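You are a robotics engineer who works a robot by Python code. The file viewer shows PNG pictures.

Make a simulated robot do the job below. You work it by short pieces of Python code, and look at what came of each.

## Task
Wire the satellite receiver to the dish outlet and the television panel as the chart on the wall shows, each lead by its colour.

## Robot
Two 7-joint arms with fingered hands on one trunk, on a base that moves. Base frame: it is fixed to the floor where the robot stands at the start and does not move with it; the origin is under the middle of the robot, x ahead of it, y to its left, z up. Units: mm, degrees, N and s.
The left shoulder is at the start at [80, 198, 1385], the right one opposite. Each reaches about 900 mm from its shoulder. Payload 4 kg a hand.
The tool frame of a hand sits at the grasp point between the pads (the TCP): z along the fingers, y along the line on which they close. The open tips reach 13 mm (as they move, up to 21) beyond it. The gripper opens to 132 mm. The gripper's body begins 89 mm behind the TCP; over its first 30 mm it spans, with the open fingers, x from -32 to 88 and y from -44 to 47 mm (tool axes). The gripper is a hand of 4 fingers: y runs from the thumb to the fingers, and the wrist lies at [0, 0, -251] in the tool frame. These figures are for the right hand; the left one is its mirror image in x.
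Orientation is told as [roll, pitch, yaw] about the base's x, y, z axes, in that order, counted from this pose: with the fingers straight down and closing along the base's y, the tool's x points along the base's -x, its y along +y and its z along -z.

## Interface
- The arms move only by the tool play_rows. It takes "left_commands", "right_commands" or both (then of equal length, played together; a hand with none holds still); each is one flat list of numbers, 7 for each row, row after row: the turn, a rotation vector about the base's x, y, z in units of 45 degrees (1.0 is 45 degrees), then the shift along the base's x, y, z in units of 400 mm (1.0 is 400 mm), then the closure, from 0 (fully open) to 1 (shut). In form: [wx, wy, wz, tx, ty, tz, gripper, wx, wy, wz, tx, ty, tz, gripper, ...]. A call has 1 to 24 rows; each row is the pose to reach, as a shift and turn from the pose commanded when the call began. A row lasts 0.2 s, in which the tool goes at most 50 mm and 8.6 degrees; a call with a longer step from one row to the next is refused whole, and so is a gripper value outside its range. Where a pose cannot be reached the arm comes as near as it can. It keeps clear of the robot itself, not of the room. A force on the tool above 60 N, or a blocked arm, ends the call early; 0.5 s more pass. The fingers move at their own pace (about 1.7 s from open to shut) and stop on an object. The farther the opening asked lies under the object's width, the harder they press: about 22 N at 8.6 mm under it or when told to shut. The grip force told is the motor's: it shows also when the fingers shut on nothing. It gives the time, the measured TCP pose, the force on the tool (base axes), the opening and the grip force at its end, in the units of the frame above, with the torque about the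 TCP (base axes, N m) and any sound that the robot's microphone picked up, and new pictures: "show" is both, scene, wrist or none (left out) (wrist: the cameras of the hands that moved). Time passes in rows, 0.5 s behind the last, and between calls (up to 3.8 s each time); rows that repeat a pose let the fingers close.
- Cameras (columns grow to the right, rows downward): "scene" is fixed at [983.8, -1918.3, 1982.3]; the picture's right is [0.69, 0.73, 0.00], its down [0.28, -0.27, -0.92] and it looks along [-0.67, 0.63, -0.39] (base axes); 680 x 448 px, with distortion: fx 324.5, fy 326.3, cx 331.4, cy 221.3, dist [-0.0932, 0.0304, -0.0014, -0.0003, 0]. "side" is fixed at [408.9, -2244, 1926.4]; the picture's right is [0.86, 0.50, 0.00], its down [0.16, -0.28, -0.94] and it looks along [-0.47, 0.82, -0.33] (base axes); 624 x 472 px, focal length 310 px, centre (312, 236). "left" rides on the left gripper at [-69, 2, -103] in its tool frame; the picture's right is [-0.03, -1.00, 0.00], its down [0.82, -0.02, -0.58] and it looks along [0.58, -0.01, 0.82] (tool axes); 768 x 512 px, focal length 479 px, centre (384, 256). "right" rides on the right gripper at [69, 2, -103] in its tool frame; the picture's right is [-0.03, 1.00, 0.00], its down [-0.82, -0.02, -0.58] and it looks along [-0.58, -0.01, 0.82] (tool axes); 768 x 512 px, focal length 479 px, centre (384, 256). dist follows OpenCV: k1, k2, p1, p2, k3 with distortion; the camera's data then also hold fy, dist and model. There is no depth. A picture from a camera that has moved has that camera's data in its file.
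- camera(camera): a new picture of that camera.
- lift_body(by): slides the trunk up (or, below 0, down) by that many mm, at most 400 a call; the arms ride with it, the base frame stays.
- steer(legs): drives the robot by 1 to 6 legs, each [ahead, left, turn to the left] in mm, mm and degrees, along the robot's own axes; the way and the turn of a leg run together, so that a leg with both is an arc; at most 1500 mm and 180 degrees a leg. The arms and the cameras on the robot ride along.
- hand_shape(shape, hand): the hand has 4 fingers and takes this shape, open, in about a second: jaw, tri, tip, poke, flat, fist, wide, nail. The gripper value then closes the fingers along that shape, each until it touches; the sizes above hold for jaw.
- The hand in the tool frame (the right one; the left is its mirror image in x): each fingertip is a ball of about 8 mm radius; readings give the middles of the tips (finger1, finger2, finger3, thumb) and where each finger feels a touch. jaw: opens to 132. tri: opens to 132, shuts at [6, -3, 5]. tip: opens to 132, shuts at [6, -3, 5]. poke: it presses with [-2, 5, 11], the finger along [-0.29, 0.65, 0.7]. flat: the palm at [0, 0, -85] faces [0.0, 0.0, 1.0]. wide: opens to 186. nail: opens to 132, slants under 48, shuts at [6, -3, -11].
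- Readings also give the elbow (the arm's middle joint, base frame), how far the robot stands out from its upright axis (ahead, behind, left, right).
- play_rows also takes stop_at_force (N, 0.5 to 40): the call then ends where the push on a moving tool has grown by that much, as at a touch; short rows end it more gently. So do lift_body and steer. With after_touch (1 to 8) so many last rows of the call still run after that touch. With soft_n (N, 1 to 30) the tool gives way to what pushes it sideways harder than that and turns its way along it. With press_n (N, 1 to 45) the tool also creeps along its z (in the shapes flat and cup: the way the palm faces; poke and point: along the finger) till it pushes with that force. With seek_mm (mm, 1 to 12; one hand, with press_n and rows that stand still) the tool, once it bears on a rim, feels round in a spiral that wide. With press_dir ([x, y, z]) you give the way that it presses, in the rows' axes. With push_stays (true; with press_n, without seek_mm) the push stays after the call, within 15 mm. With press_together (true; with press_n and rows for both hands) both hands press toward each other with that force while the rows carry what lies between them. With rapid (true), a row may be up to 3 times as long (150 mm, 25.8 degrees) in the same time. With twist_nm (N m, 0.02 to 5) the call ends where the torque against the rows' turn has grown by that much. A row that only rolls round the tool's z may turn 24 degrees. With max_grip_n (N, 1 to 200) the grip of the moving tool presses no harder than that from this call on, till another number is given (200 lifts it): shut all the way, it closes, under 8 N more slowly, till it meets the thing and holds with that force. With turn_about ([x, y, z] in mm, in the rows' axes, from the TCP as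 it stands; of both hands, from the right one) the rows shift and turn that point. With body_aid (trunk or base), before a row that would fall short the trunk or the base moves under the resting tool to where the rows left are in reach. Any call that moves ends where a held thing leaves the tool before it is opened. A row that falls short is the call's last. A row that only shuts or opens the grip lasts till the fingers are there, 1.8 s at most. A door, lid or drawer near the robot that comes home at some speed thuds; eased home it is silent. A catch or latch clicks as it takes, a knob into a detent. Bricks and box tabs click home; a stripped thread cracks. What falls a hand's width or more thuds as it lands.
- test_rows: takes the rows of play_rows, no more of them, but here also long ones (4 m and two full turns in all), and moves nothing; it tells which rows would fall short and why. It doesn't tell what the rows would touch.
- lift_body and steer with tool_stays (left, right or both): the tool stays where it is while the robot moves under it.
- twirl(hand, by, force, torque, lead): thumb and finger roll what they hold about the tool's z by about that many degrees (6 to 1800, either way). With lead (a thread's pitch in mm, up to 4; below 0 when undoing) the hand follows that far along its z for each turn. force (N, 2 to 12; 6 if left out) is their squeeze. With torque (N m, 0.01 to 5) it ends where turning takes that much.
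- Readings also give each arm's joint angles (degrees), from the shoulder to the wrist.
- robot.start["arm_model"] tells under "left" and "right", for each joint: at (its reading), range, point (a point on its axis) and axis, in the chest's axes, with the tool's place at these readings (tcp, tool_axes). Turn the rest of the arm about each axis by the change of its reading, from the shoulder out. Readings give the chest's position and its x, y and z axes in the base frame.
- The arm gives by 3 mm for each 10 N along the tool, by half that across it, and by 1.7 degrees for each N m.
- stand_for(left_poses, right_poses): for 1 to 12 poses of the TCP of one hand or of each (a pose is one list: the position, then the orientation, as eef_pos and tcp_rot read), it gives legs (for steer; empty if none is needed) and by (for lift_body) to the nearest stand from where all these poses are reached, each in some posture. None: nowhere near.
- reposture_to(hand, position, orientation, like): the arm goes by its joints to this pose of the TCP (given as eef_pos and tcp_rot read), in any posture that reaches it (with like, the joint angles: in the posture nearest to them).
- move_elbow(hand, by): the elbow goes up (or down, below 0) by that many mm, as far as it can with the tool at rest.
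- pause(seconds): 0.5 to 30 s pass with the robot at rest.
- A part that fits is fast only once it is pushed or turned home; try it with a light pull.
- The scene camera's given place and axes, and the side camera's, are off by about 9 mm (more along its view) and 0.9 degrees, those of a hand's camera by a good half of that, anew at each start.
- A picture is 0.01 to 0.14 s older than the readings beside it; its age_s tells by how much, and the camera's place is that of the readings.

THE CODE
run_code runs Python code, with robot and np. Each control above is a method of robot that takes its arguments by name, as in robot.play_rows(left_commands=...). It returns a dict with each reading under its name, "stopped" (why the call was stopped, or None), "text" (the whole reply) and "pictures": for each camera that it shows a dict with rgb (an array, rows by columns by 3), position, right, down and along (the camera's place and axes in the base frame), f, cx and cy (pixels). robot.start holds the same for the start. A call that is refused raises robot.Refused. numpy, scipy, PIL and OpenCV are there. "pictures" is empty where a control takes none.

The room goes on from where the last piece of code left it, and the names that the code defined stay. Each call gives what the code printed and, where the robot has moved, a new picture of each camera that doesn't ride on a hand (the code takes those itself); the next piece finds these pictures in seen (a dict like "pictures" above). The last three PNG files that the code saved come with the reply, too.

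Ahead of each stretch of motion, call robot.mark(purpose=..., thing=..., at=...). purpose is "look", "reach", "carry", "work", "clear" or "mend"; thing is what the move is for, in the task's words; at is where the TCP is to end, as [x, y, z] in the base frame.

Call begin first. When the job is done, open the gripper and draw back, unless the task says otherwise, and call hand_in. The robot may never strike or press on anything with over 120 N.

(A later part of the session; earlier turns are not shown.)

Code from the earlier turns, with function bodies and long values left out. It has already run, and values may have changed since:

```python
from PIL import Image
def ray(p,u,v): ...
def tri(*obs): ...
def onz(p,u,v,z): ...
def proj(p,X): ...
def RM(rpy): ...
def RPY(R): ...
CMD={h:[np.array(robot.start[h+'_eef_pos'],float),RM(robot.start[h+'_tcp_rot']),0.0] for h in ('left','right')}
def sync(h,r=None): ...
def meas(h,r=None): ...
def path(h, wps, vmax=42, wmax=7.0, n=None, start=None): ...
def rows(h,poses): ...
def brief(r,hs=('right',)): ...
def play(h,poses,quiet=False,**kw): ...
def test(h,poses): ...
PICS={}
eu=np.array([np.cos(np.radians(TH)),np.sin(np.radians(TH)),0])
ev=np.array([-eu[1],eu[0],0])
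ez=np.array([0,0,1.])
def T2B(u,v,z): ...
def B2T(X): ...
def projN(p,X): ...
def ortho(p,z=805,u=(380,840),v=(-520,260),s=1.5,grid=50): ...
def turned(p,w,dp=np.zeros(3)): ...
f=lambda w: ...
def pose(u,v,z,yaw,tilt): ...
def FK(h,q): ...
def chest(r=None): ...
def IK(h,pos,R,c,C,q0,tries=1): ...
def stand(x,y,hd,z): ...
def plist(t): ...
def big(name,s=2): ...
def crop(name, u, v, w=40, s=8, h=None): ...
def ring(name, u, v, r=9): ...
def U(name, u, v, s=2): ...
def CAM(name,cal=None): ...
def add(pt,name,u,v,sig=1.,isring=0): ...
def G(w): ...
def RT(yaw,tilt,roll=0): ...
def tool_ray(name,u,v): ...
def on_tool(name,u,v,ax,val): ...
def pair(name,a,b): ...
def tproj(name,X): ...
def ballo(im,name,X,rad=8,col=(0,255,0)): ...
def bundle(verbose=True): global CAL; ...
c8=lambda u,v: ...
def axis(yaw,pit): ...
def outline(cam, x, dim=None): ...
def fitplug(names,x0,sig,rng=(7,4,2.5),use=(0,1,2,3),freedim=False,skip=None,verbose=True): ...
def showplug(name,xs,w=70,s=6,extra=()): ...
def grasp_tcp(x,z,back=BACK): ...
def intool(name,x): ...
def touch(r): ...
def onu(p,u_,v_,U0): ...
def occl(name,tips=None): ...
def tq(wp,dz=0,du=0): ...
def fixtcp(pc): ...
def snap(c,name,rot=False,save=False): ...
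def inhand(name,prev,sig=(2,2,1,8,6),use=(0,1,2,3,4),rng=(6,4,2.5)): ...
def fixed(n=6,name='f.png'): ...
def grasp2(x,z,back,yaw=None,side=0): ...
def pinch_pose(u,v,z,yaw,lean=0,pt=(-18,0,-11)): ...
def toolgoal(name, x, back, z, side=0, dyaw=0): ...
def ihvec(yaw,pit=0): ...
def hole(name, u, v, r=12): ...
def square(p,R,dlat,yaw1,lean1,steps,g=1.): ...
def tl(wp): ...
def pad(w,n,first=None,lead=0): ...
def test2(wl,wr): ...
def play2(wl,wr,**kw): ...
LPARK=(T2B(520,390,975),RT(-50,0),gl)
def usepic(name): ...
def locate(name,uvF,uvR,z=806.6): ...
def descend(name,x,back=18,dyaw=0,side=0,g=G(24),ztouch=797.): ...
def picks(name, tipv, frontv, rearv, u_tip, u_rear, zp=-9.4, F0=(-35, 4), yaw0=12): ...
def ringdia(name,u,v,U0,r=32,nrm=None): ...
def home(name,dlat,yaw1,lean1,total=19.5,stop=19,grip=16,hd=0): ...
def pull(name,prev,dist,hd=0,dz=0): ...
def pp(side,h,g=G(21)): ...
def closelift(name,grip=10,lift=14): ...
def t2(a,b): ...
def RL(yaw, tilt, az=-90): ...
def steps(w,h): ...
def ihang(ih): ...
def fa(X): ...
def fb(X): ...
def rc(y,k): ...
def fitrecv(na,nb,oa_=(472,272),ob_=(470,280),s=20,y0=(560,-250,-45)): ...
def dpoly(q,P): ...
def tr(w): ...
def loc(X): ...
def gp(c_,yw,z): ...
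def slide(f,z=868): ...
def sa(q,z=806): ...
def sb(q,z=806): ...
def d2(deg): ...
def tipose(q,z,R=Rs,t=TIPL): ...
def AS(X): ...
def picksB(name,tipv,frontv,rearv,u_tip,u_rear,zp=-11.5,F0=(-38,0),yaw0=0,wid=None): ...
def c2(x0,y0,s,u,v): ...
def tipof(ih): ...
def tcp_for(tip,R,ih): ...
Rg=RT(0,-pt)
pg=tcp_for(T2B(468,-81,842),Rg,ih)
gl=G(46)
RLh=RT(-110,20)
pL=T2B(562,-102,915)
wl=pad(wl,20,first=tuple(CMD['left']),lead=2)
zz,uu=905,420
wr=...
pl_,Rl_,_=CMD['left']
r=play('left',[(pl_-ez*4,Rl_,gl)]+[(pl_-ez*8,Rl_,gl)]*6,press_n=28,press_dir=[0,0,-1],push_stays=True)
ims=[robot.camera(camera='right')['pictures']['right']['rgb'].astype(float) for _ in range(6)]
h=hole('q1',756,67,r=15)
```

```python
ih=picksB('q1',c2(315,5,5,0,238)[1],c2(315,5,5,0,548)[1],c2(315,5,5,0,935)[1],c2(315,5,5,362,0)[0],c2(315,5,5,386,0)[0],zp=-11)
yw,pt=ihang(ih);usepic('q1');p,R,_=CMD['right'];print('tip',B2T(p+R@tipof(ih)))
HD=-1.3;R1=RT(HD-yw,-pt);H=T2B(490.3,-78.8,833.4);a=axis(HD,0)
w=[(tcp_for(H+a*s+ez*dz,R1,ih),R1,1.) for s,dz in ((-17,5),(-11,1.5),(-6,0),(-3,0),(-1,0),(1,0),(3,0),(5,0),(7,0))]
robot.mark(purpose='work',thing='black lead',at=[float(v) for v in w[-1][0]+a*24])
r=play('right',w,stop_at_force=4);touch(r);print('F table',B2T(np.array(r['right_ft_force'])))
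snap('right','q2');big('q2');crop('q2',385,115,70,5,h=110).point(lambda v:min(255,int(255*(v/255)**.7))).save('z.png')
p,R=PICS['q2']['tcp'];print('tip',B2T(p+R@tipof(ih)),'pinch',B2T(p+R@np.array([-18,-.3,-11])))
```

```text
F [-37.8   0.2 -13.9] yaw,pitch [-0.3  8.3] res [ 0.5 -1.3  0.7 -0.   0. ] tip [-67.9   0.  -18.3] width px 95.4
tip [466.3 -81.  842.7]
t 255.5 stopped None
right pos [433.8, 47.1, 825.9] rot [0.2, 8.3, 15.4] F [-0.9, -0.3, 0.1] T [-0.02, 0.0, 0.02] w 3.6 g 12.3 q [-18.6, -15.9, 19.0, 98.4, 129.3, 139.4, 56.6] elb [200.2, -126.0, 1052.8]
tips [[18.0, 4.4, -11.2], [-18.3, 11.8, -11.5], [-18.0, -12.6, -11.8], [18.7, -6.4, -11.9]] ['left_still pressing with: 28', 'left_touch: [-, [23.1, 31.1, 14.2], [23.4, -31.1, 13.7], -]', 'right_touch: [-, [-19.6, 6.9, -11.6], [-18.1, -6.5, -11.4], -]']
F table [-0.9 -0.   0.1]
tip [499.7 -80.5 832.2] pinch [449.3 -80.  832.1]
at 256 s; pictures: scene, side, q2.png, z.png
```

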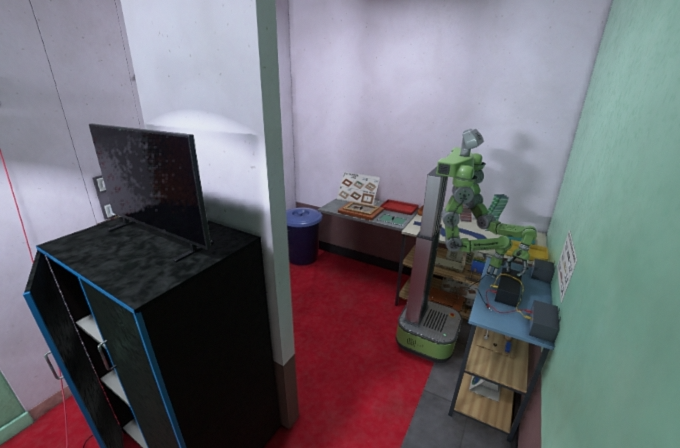

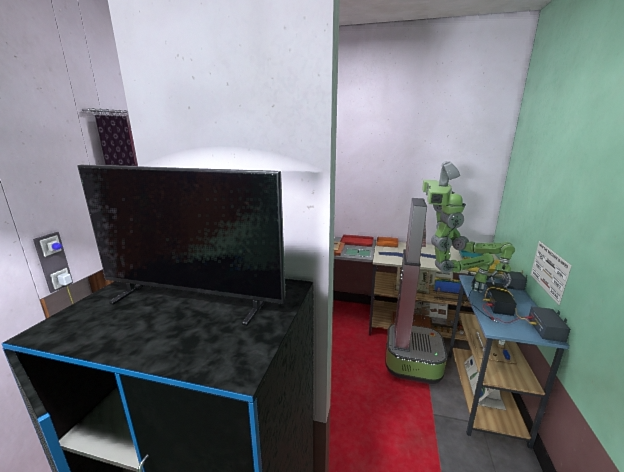

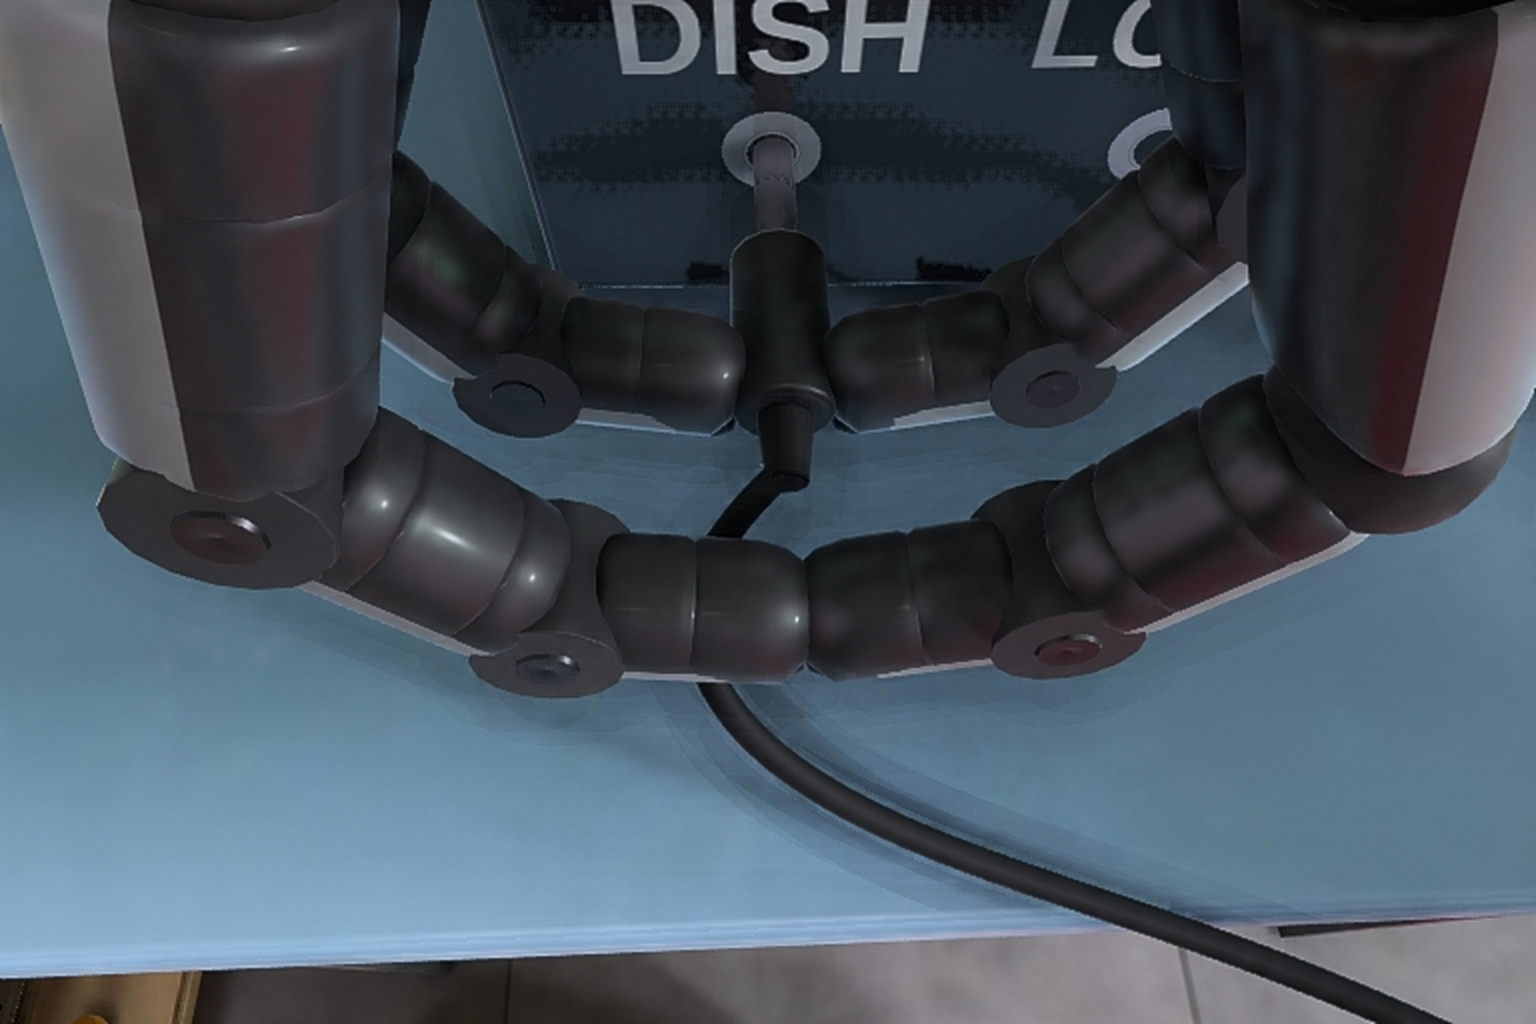

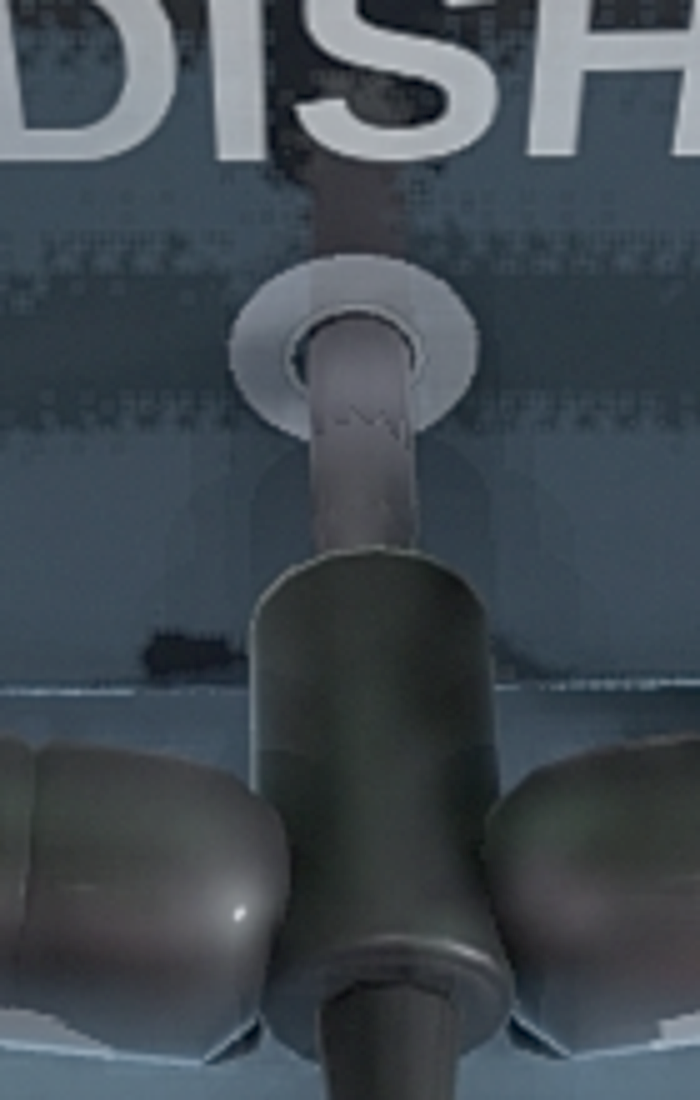

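```python
p,R=PICS['q2']['tcp'];PIN=np.array([-18,-.3,-11.]);pc=B2T(p+R@PIN)
Hh=B2T(onu(*U('q2',*c2(315,5,5,354,360)),490.5));print(Hh,B2T(onz(*U('q2',600,287),801)),B2T(onz(*U('q2',950,283),801)))
dv=Hh[1]-(Hh[0]-pc[0])*np.tan(np.radians(HD))-pc[1];print(dv)
def homeB(name,dlat,yaw1,lean1,travel,extra=10,stop=27,grip=20,hd=0):
    p,R,_=CMD['right']
    ss=np.r_[1.5,np.arange(4,travel-3,2.5),np.arange(travel-2.5,travel+extra+.01,1.25)]
    st=[(min(1,max(0,(s-1)/12)),min(1,s/4),s) for s in ss]
    w=square(p,R,dlat,yaw1,lean1,st);w=[(q+ev*s*np.tan(np.radians(hd)),Rk,g) for (q,Rk,g),s in zip(w,ss)];assert len(w)<=24
    r=play('right',w,stop_at_force=stop,max_grip_n=grip);touch(r)
    print('F table',B2T(np.array(r['right_ft_force'])),B2T(CMD['right'][0]),B2T(np.array(r['right_eef_pos'])))
    snap('right',name);big(name);crop(name,390,150,60,7).point(lambda v:min(255,int(255*(v/255)**.6))).save('z.png');return r
r=homeB('q3',ev*dv*.7+ez*.5,HD+.3,4.5,travel=22,extra=10.5,hd=HD)
```

```text
[490.5 -79.6 832.4] [492.1 -48.3 801. ] [ 490.4 -112.6  801. ]
1.3283158750829642
t 259.6 stopped None
right pos [456.6, 55.1, 823.7] rot [0.1, 5.0, 15.0] F [-19.5, -6.7, 4.3] T [0.1, -0.25, -0.01] w 2.5 g 19.8 q [-18.0, -12.8, 17.2, 97.1, 132.1, 133.8, 60.0] elb [216.8, -116.8, 1046.0]
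tips [[17.8, 3.8, -11.5], [-18.3, 11.7, -13.5], [-18.0, -12.6, -11.8], [18.7, -6.4, -11.9]] ['left_still pressing with: 28', 'left_touch: [-, [22.3, 30.6, 14.1], [22.9, -29.7, 13.8], -]', 'right_touch: [-, [-18.2, 7.6, -11.8], [-18.1, -6.6, -12.3], -]', 'heard: snap']
F table [-20.6  -0.9   4.3] [460.1 -77.6 824.3] [453.6 -76.1 823.7]
at 260 s; pictures: scene, side, q3.png, z.png
```

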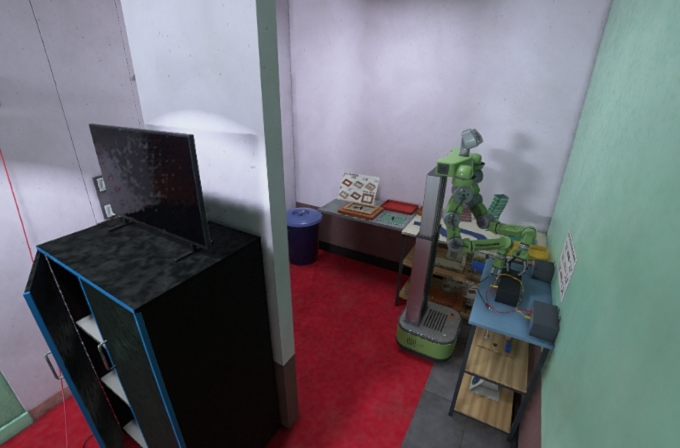

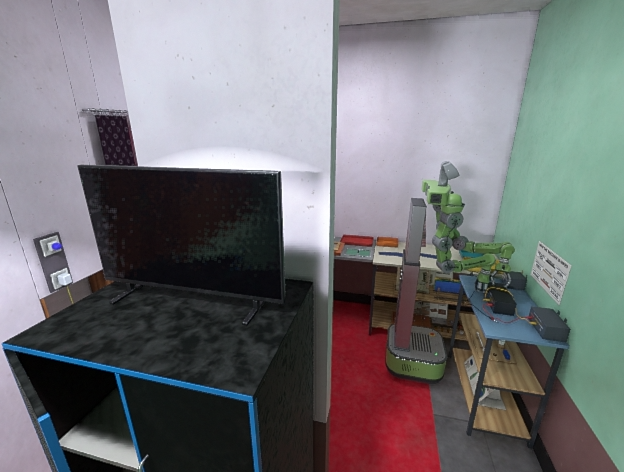

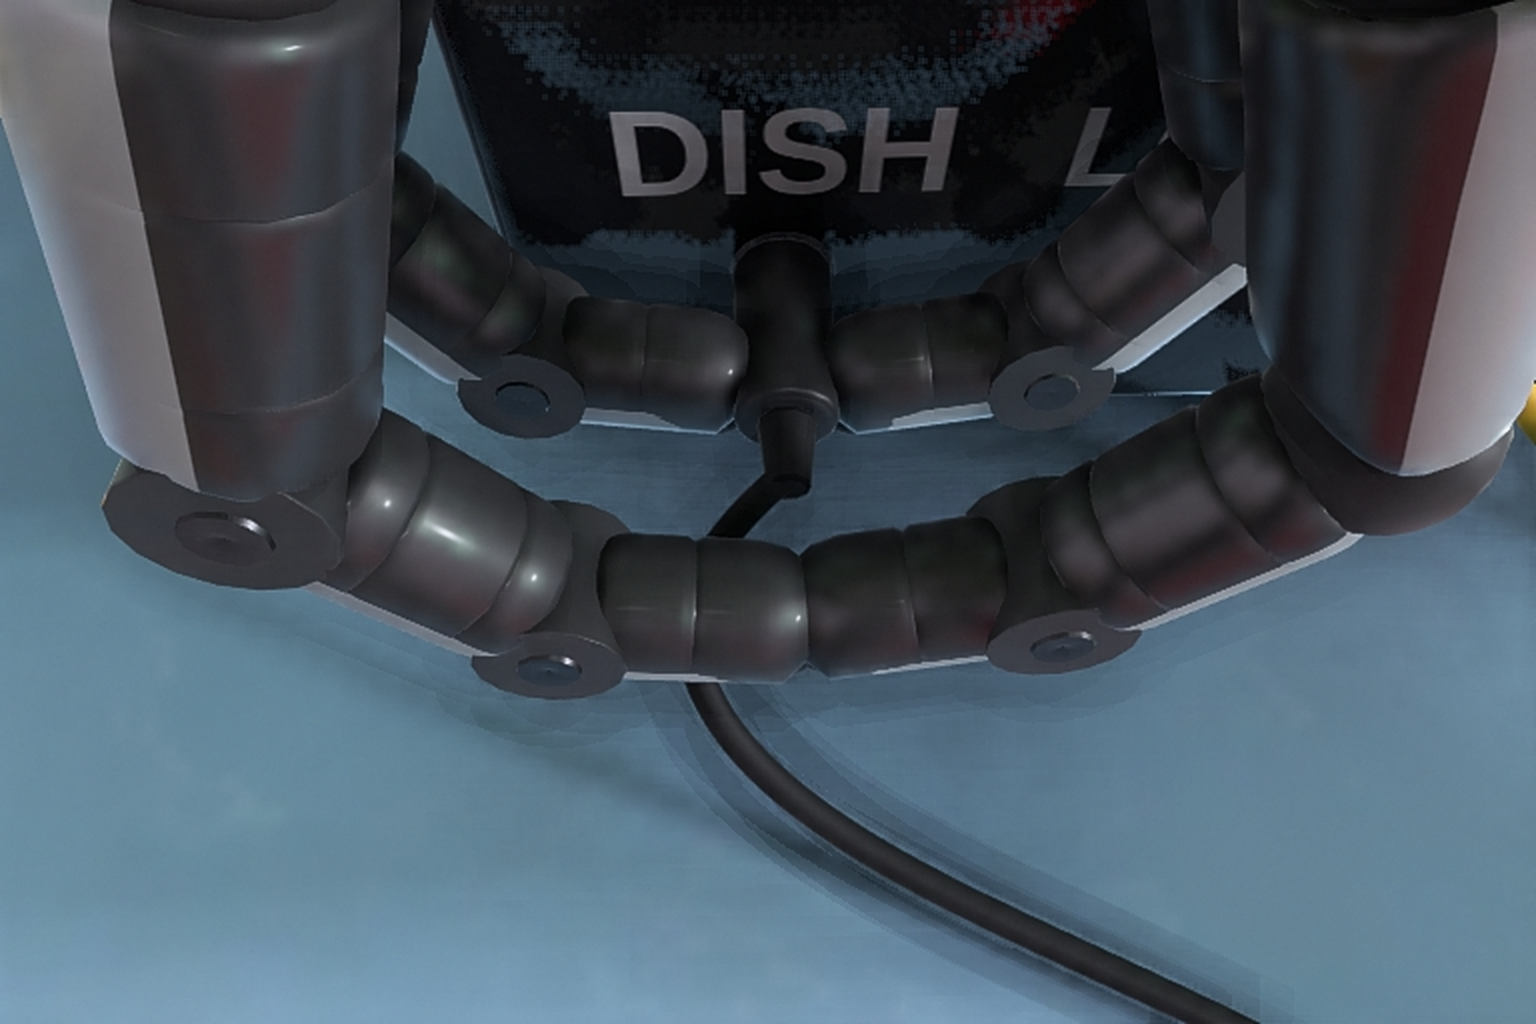

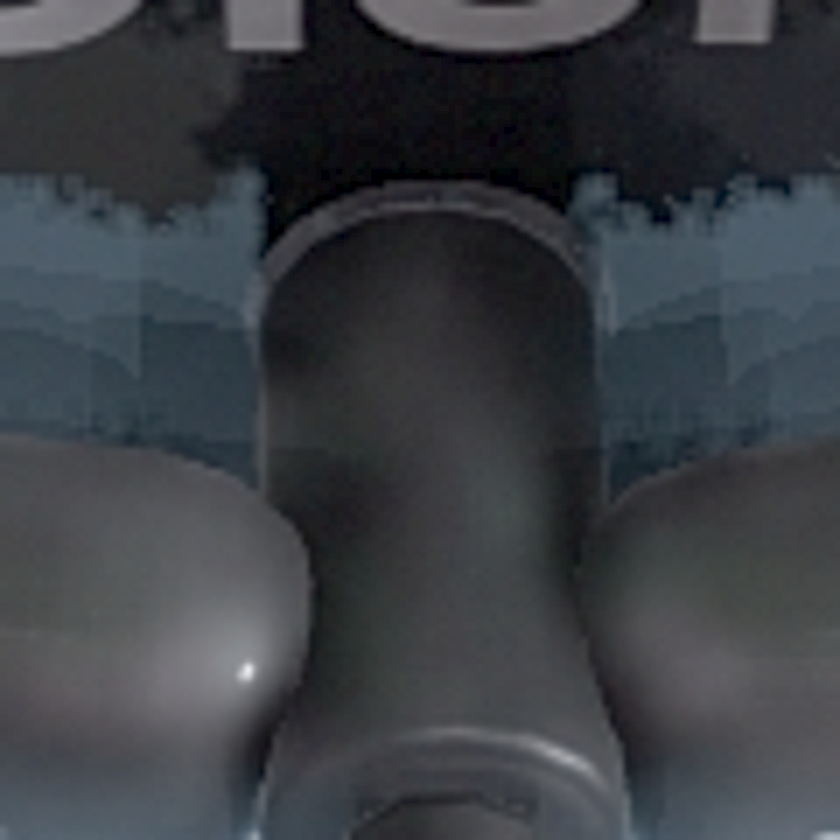

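```python
r=pull('q4','q3',11.3,hd=HD,dz=.2)
Image.open('z.png').point(lambda v:min(255,int(255*(v/255)**.6))).save('z.png');fixed()
```

```text
t 261.2 stopped None
right pos [455.2, 52.5, 824.9] rot [0.0, 4.9, 15.2] F [2.5, -0.5, 0.1] T [-0.03, 0.06, -0.01] w 2.4 g 20.1 q [-18.5, -13.9, 17.6, 98.2, 131.7, 134.2, 60.0] elb [211.3, -121.1, 1051.9]
tips [[17.8, 3.8, -11.5], [-18.0, 12.3, -11.2], [-18.0, -12.6, -11.8], [18.7, -6.4, -11.9]] ['left_mean force: [-6.28, -0.17, 29.62]', 'left_still pressing with: 28', 'left_touch: [-, [23.2, 30.1, 13.7], [22.2, -32.3, 13.9], -]', 'right_mean force: [2.62, -0.61, -0.65]', 'right_touch: [-, [-18.6, 7.0, -11.9], [-19.0, -7.1, -10.9], -]']
F table [ 2.3 -1.2  0.1]
at 261 s; pictures: scene, side, z.png, f.png
```

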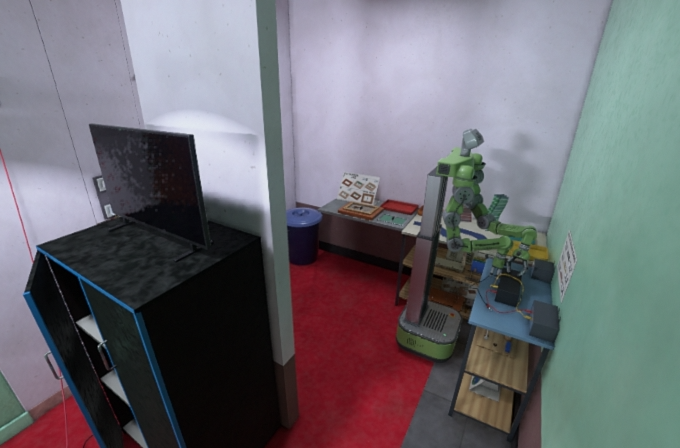

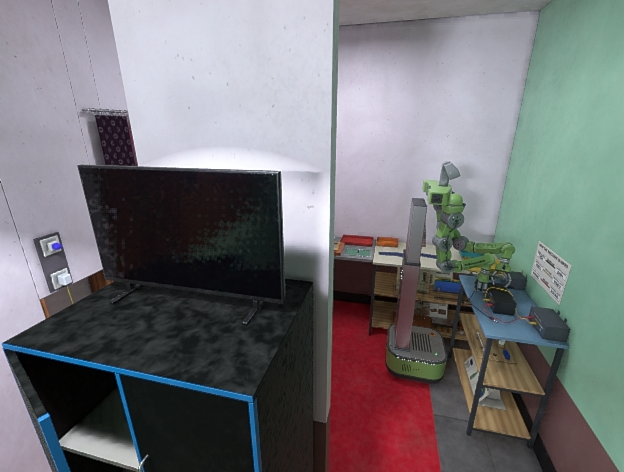

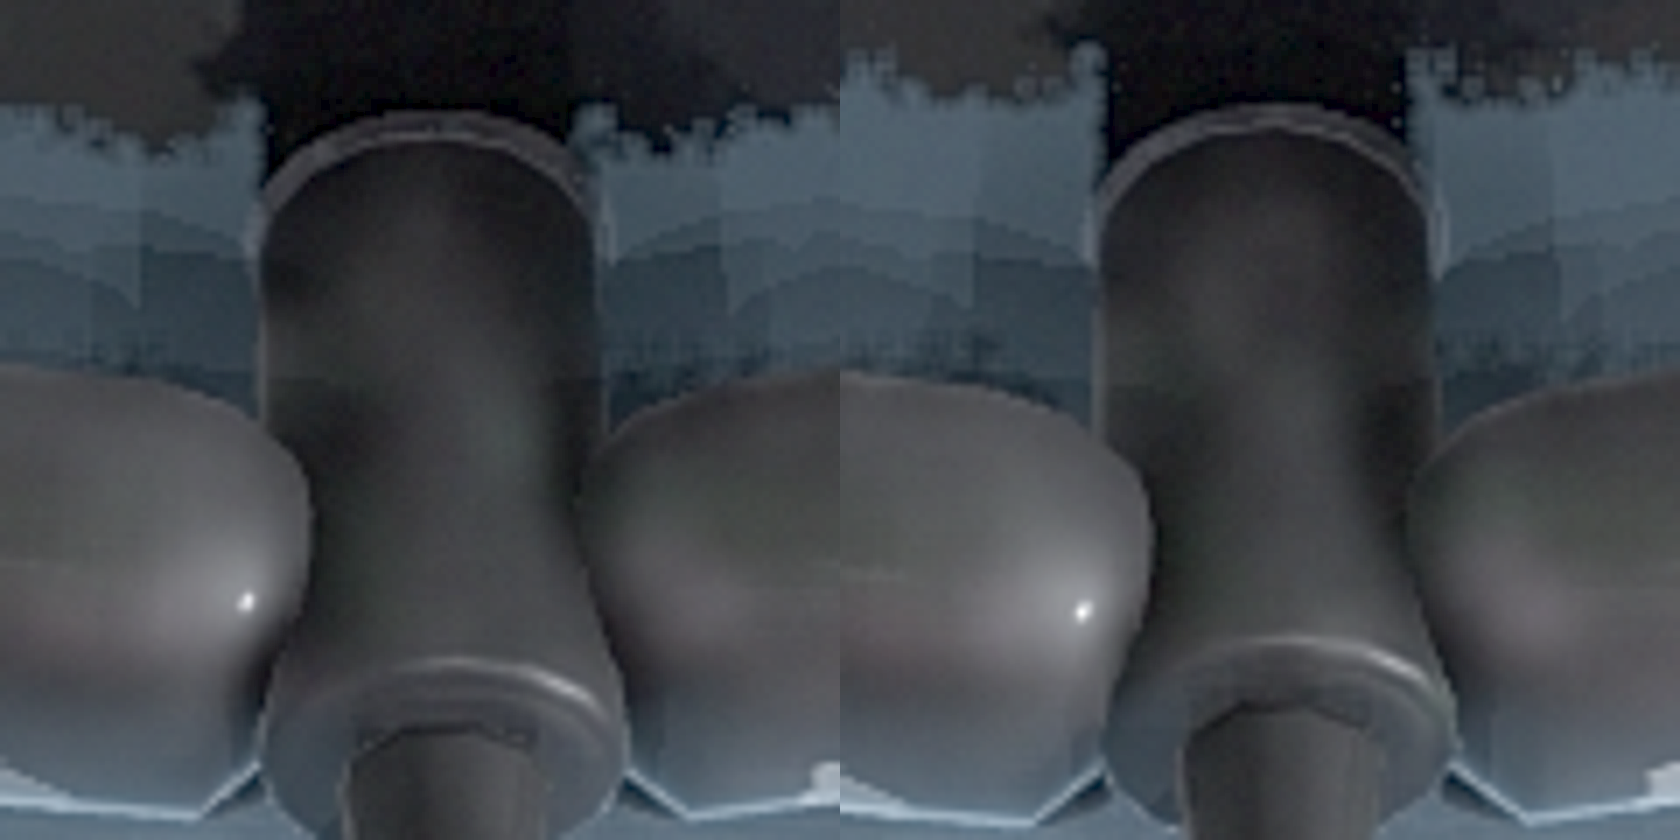

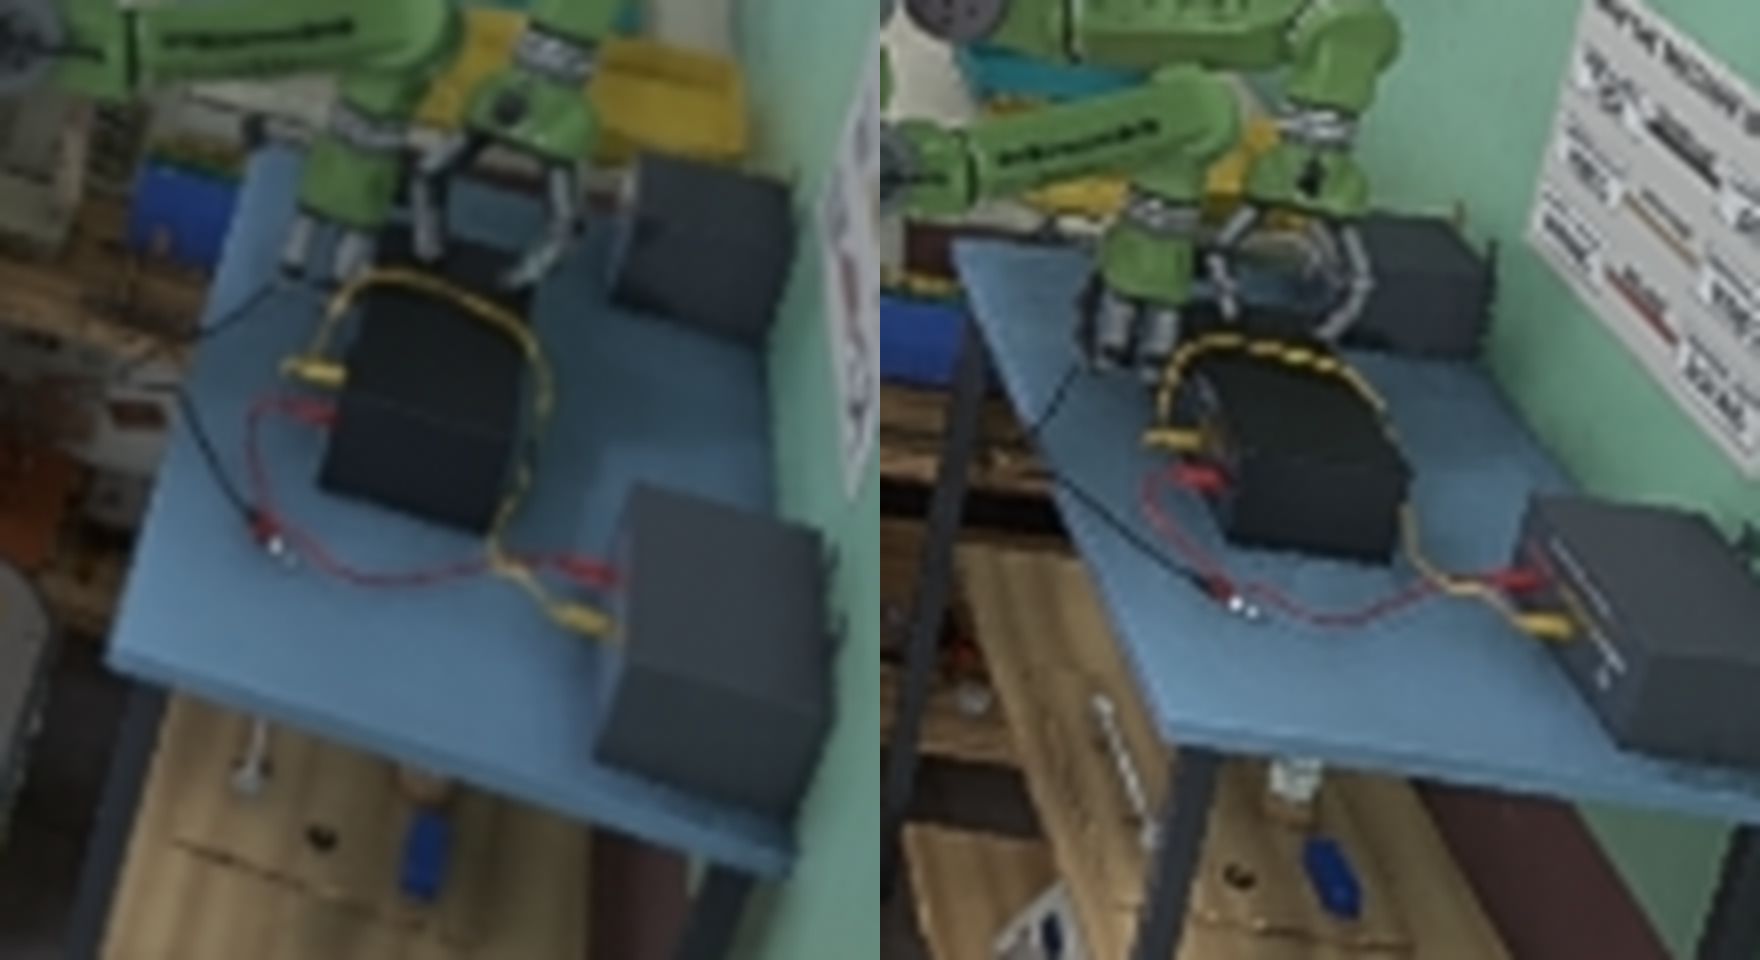

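```python
p,R,_=CMD['right'];g=G(26)
Rs=RT(-18,-18);TIPL=np.array([-18,58.3,5.2]);phov=tipose(np.array([439,-360]),858,Rs,TIPL);print(B2T(phov))
wr=path('right',[(p+ez*45-eu*9,RT(-2,-5),g),(T2B(430,-115,908),RT(-5,-6),G(50)),(T2B(420,-280,912),RT(-12,-10),G(100)),(T2B(408,-385,895),RT(-17,-16),G(100)),(phov,Rs,G(100))],n=18,start=(p,R,g),vmax=32)
pl_,Rl_,_=CMD['left']
wl=path('left',[(pl_+ez*36,Rl_,gl),(T2B(565,20,968),RT(-103,16),gl),(T2B(568,200,985),RT(-80,6),gl),(LPARK[0]+ez*10,LPARK[1],gl)],n=18)
print(steps(wl,'left'),steps(wr,'right'));t=t2(wl,wr);print(t)
if t.startswith('every'):
    robot.mark(purpose='clear',thing='black lead',at=[float(v) for v in p+ez*45])
    r=play('right',[(p,R,g)])
    robot.mark(purpose='reach',thing='black lead',at=[float(v) for v in phov-ez*48])
    r=play2(wl,wr);sync('left');touch(r)
    snap('right','s0');big('s0');fixed()
    Image.fromarray(ortho(CAM('s0'),z=807,u=(380,540),v=(-480,-290),s=5.5,grid=10)).save('o.png')
```

```text
[ 406.2 -410.7  868.5]
(np.float64(33.053281054215546), np.float64(5.157894626771396)) (np.float64(24.995336531316433), np.float64(1.8234259385099802))
every row is in reach
t 262.5 stopped None
right pos [454.8, 53.9, 824.1] rot [0.0, 4.9, 15.2] F [-0.8, 0.0, 0.3] T [0.0, 0.0, 0.0] w 26.3 g 0.1 q [-18.6, -14.0, 17.5, 98.3, 131.7, 134.1, 60.1] elb [211.3, -121.1, 1051.9]
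t 267.6 stopped None
left pos [387.9, 521.4, 970.8] rot [-0.1, -0.3, -34.0] F [0.2, -0.7, -0.4] T [0.0, -0.03, 0.04] w 46.1 g 0.1 q [27.6, -20.9, 66.9, 68.8, 117.7, 151.6, 129.6] elb [158.0, 317.6, 1132.5]
right pos [508.9, -278.2, 869.4] rot [0.0, 18.3, -2.0] F [0.7, 0.4, -0.6] T [0.03, -0.02, 0.0] w 100.0 g 0.1 q [40.3, -12.3, 48.5, 62.8, 107.8, 154.2, 0.4] elb [290.6, -160.6, 1099.9]
tips [[17.4, 56.8, 6.2], [-17.9, 57.0, 6.3], [-18.6, -56.7, 6.1], [17.4, -58.5, 6.4]] []
at 268 s; pictures: scene, side, s0.png, f.png, o.png
```

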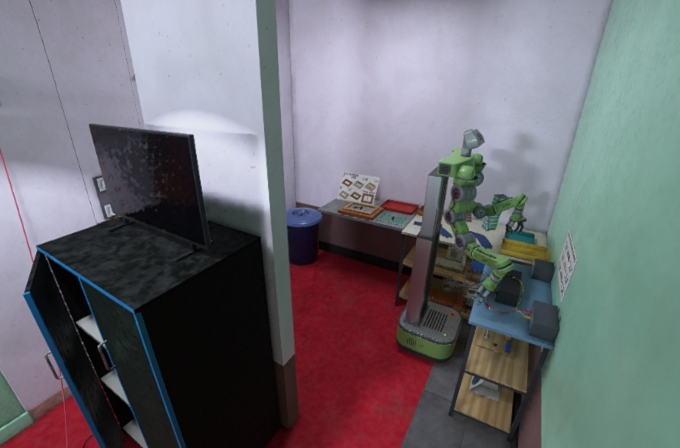

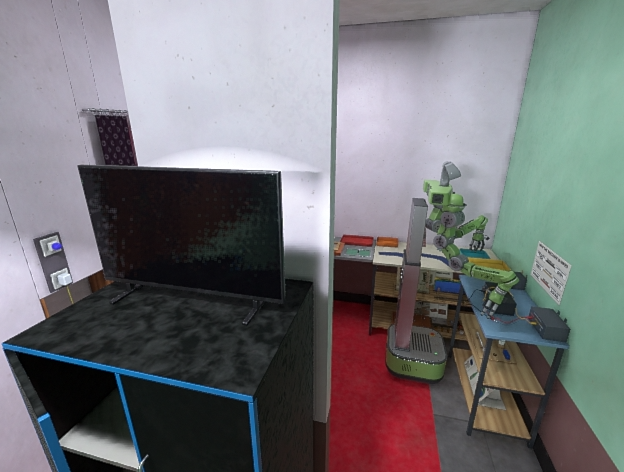

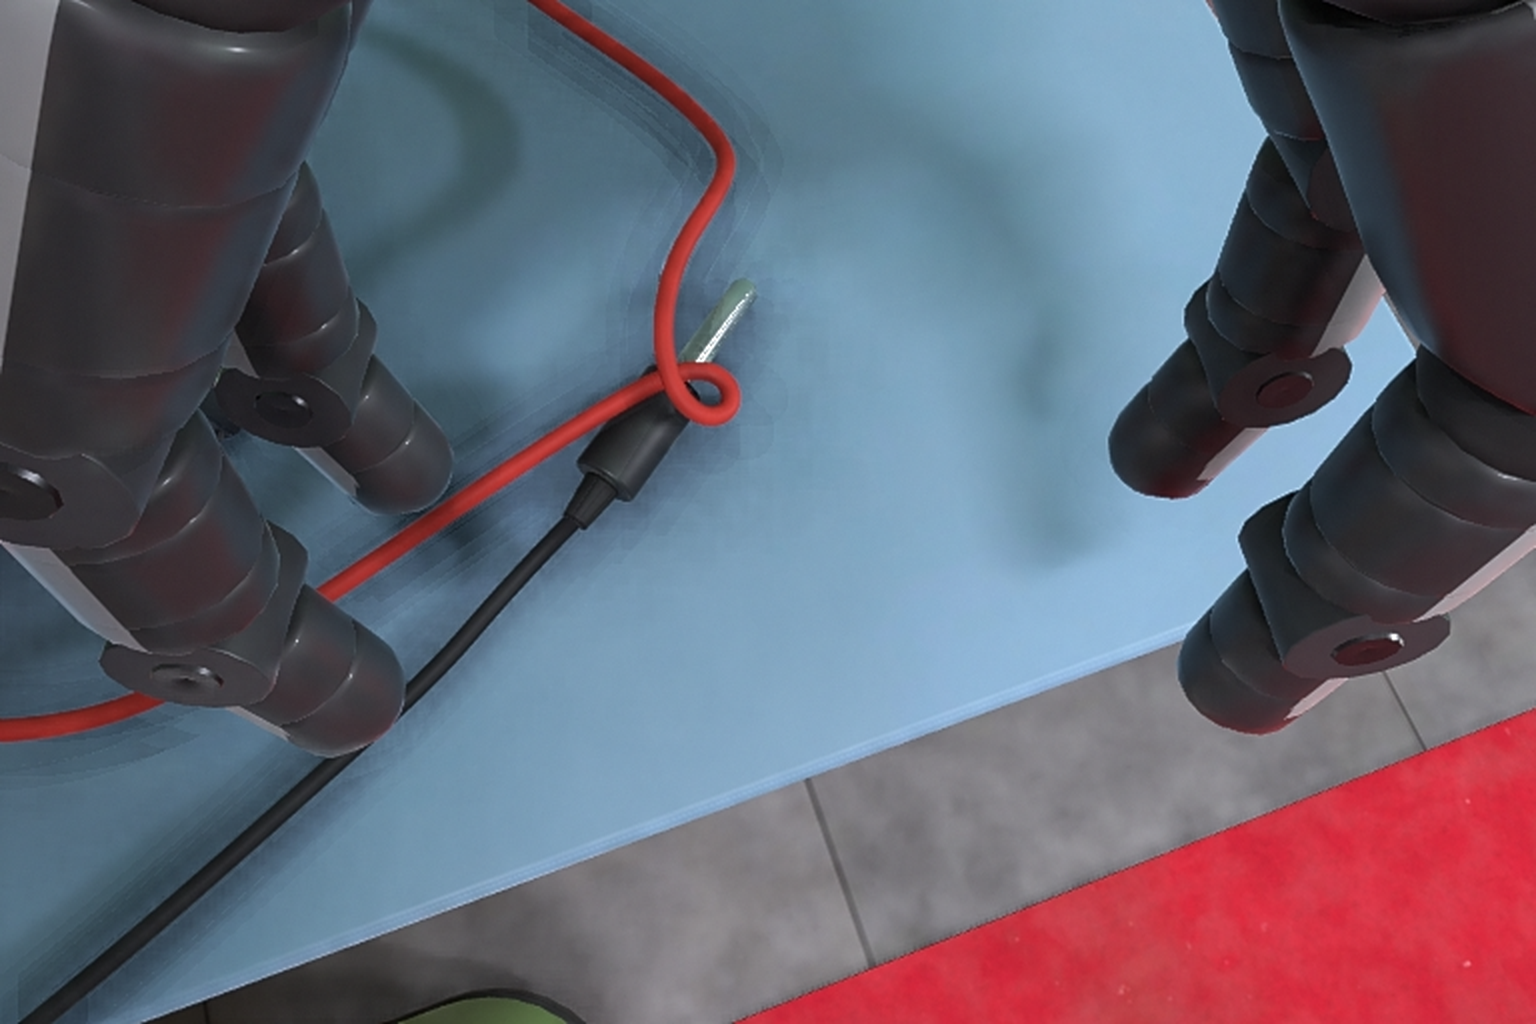

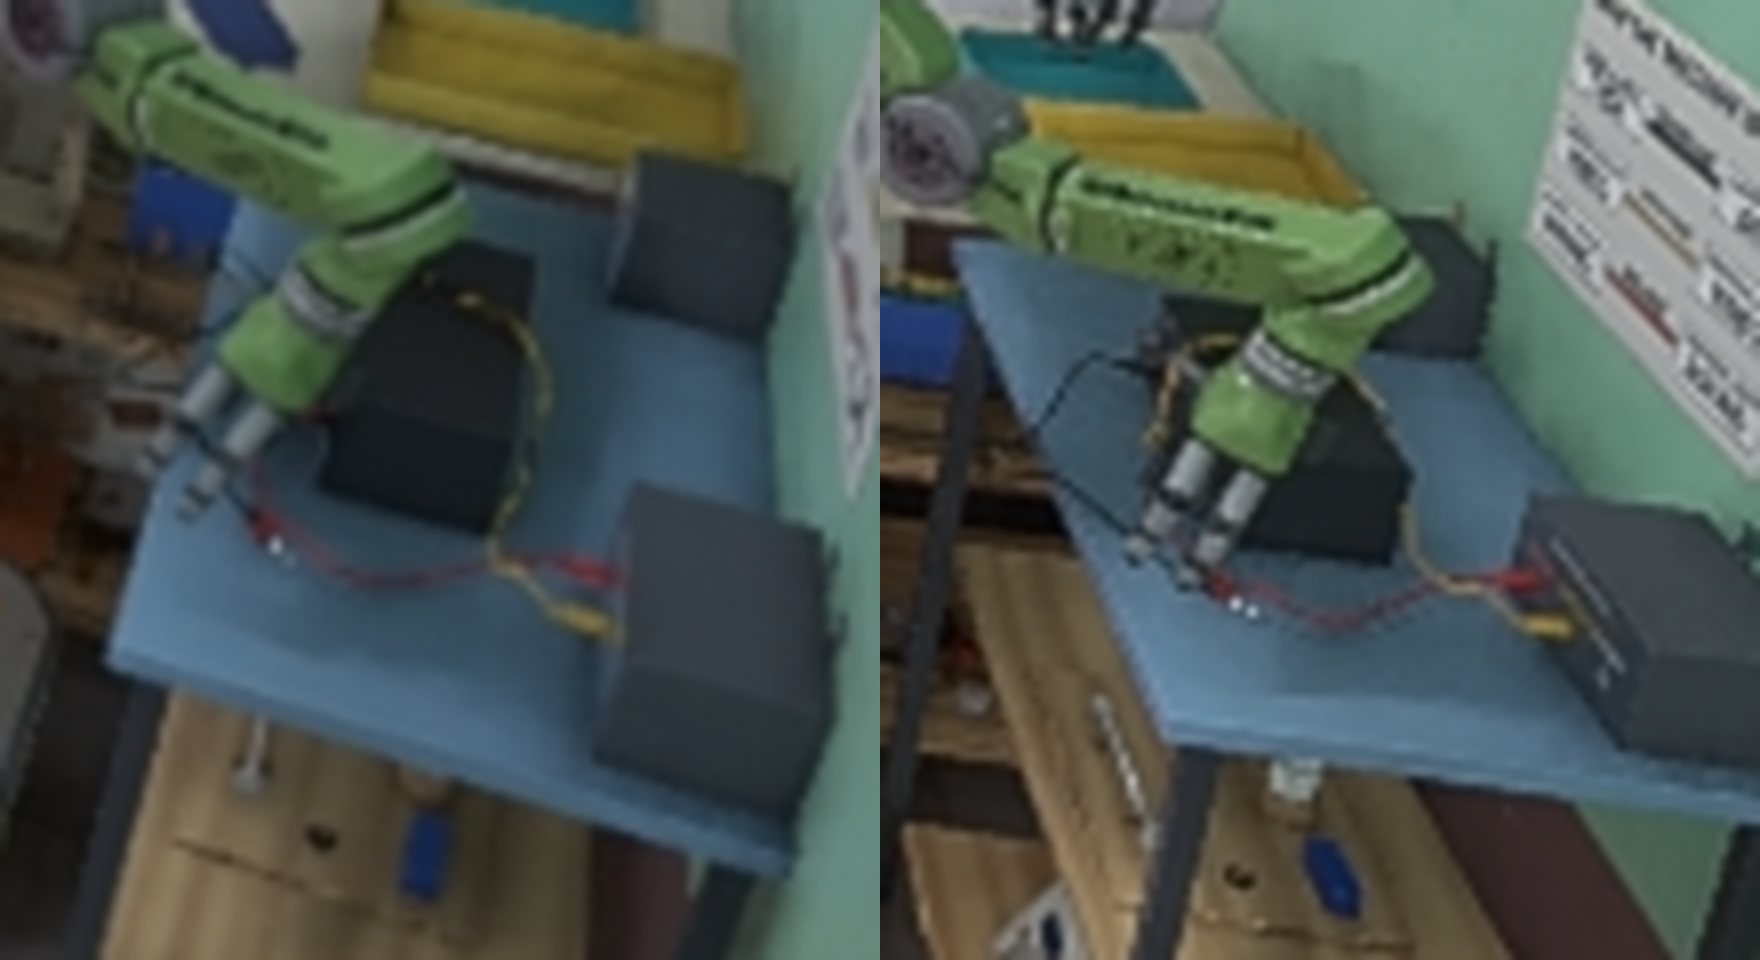

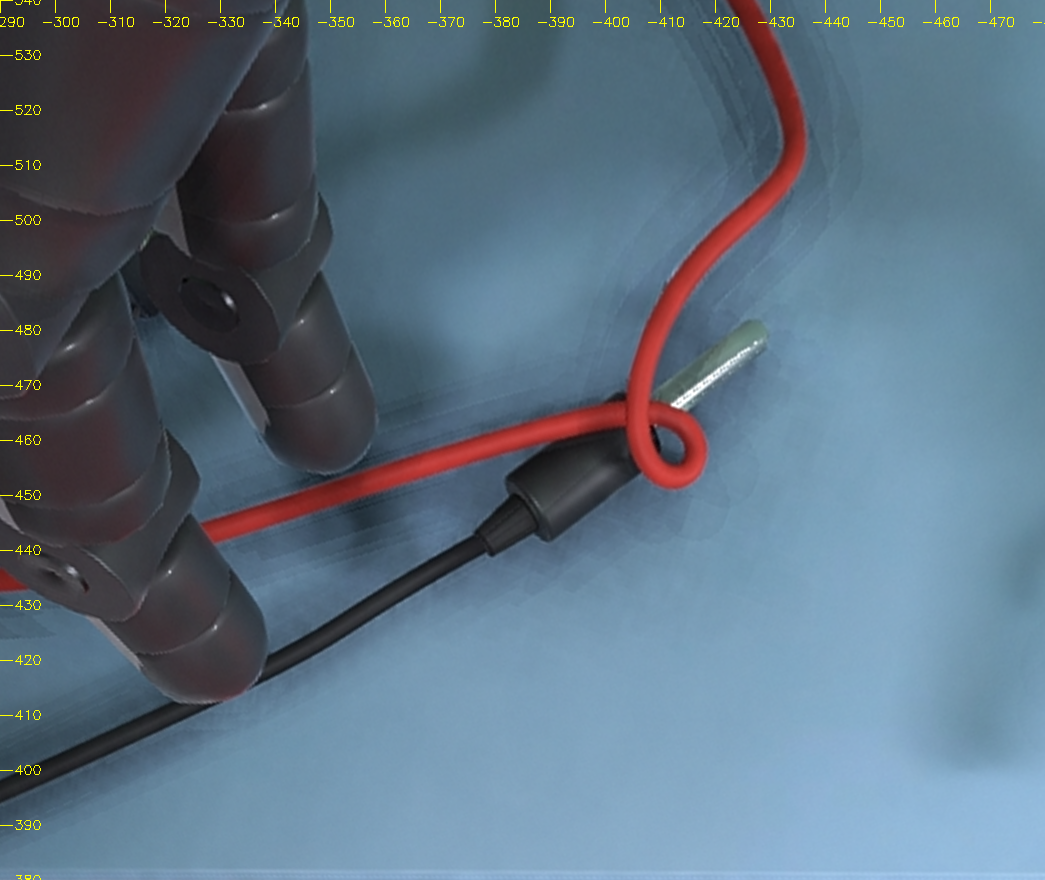

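```python
usepic('s0');TIPL=np.array([-18,57.3,6.])
pts=[(435.5,-351,842),(435,-350,828),(435,-350,817),(436,-350,812),(442,-351,810.8),(452,-353,810.8),(462,-355,810.8),(472,-357.5,810.8),(482,-360,810.8),(490,-362,810.8),(494,-363,810.8)]
w=[(tipose(np.array([a_,b_]),z,Rs,TIPL),Rs,G(100)) for a_,b_,z in pts]
print(tr(w),[np.round(B2T(w[-1][0]+Rs@np.array(k))) for k in ([-30,85,-35],[30,85,-35],[-30,70,-12])])
robot.mark(purpose='work',thing='red lead',at=[float(v) for v in w[-1][0]])
r=play('right',w,stop_at_force=5);touch(r)
snap('right','s1');big('s1');fixed()
```

```text
every row is in reach [array([ 525., -344.,  846.]), array([ 471., -326.,  865.]), array([ 514., -356.,  824.])]
t 272.5 stopped None
right pos [559.4, -265.3, 822.5] rot [-0.2, 18.1, -1.5] F [-0.3, -0.5, -0.1] T [-0.03, -0.01, 0.01] w 100.0 g 0.0 q [35.9, 4.3, 28.8, 59.2, 120.9, 139.5, 17.1] elb [333.6, -169.7, 1091.8]
tips [[17.4, 56.8, 6.2], [-17.7, 57.6, 6.5], [-18.6, -56.7, 6.1], [17.4, -58.5, 6.4]] []
at 272 s; pictures: scene, side, s1.png, f.png
```

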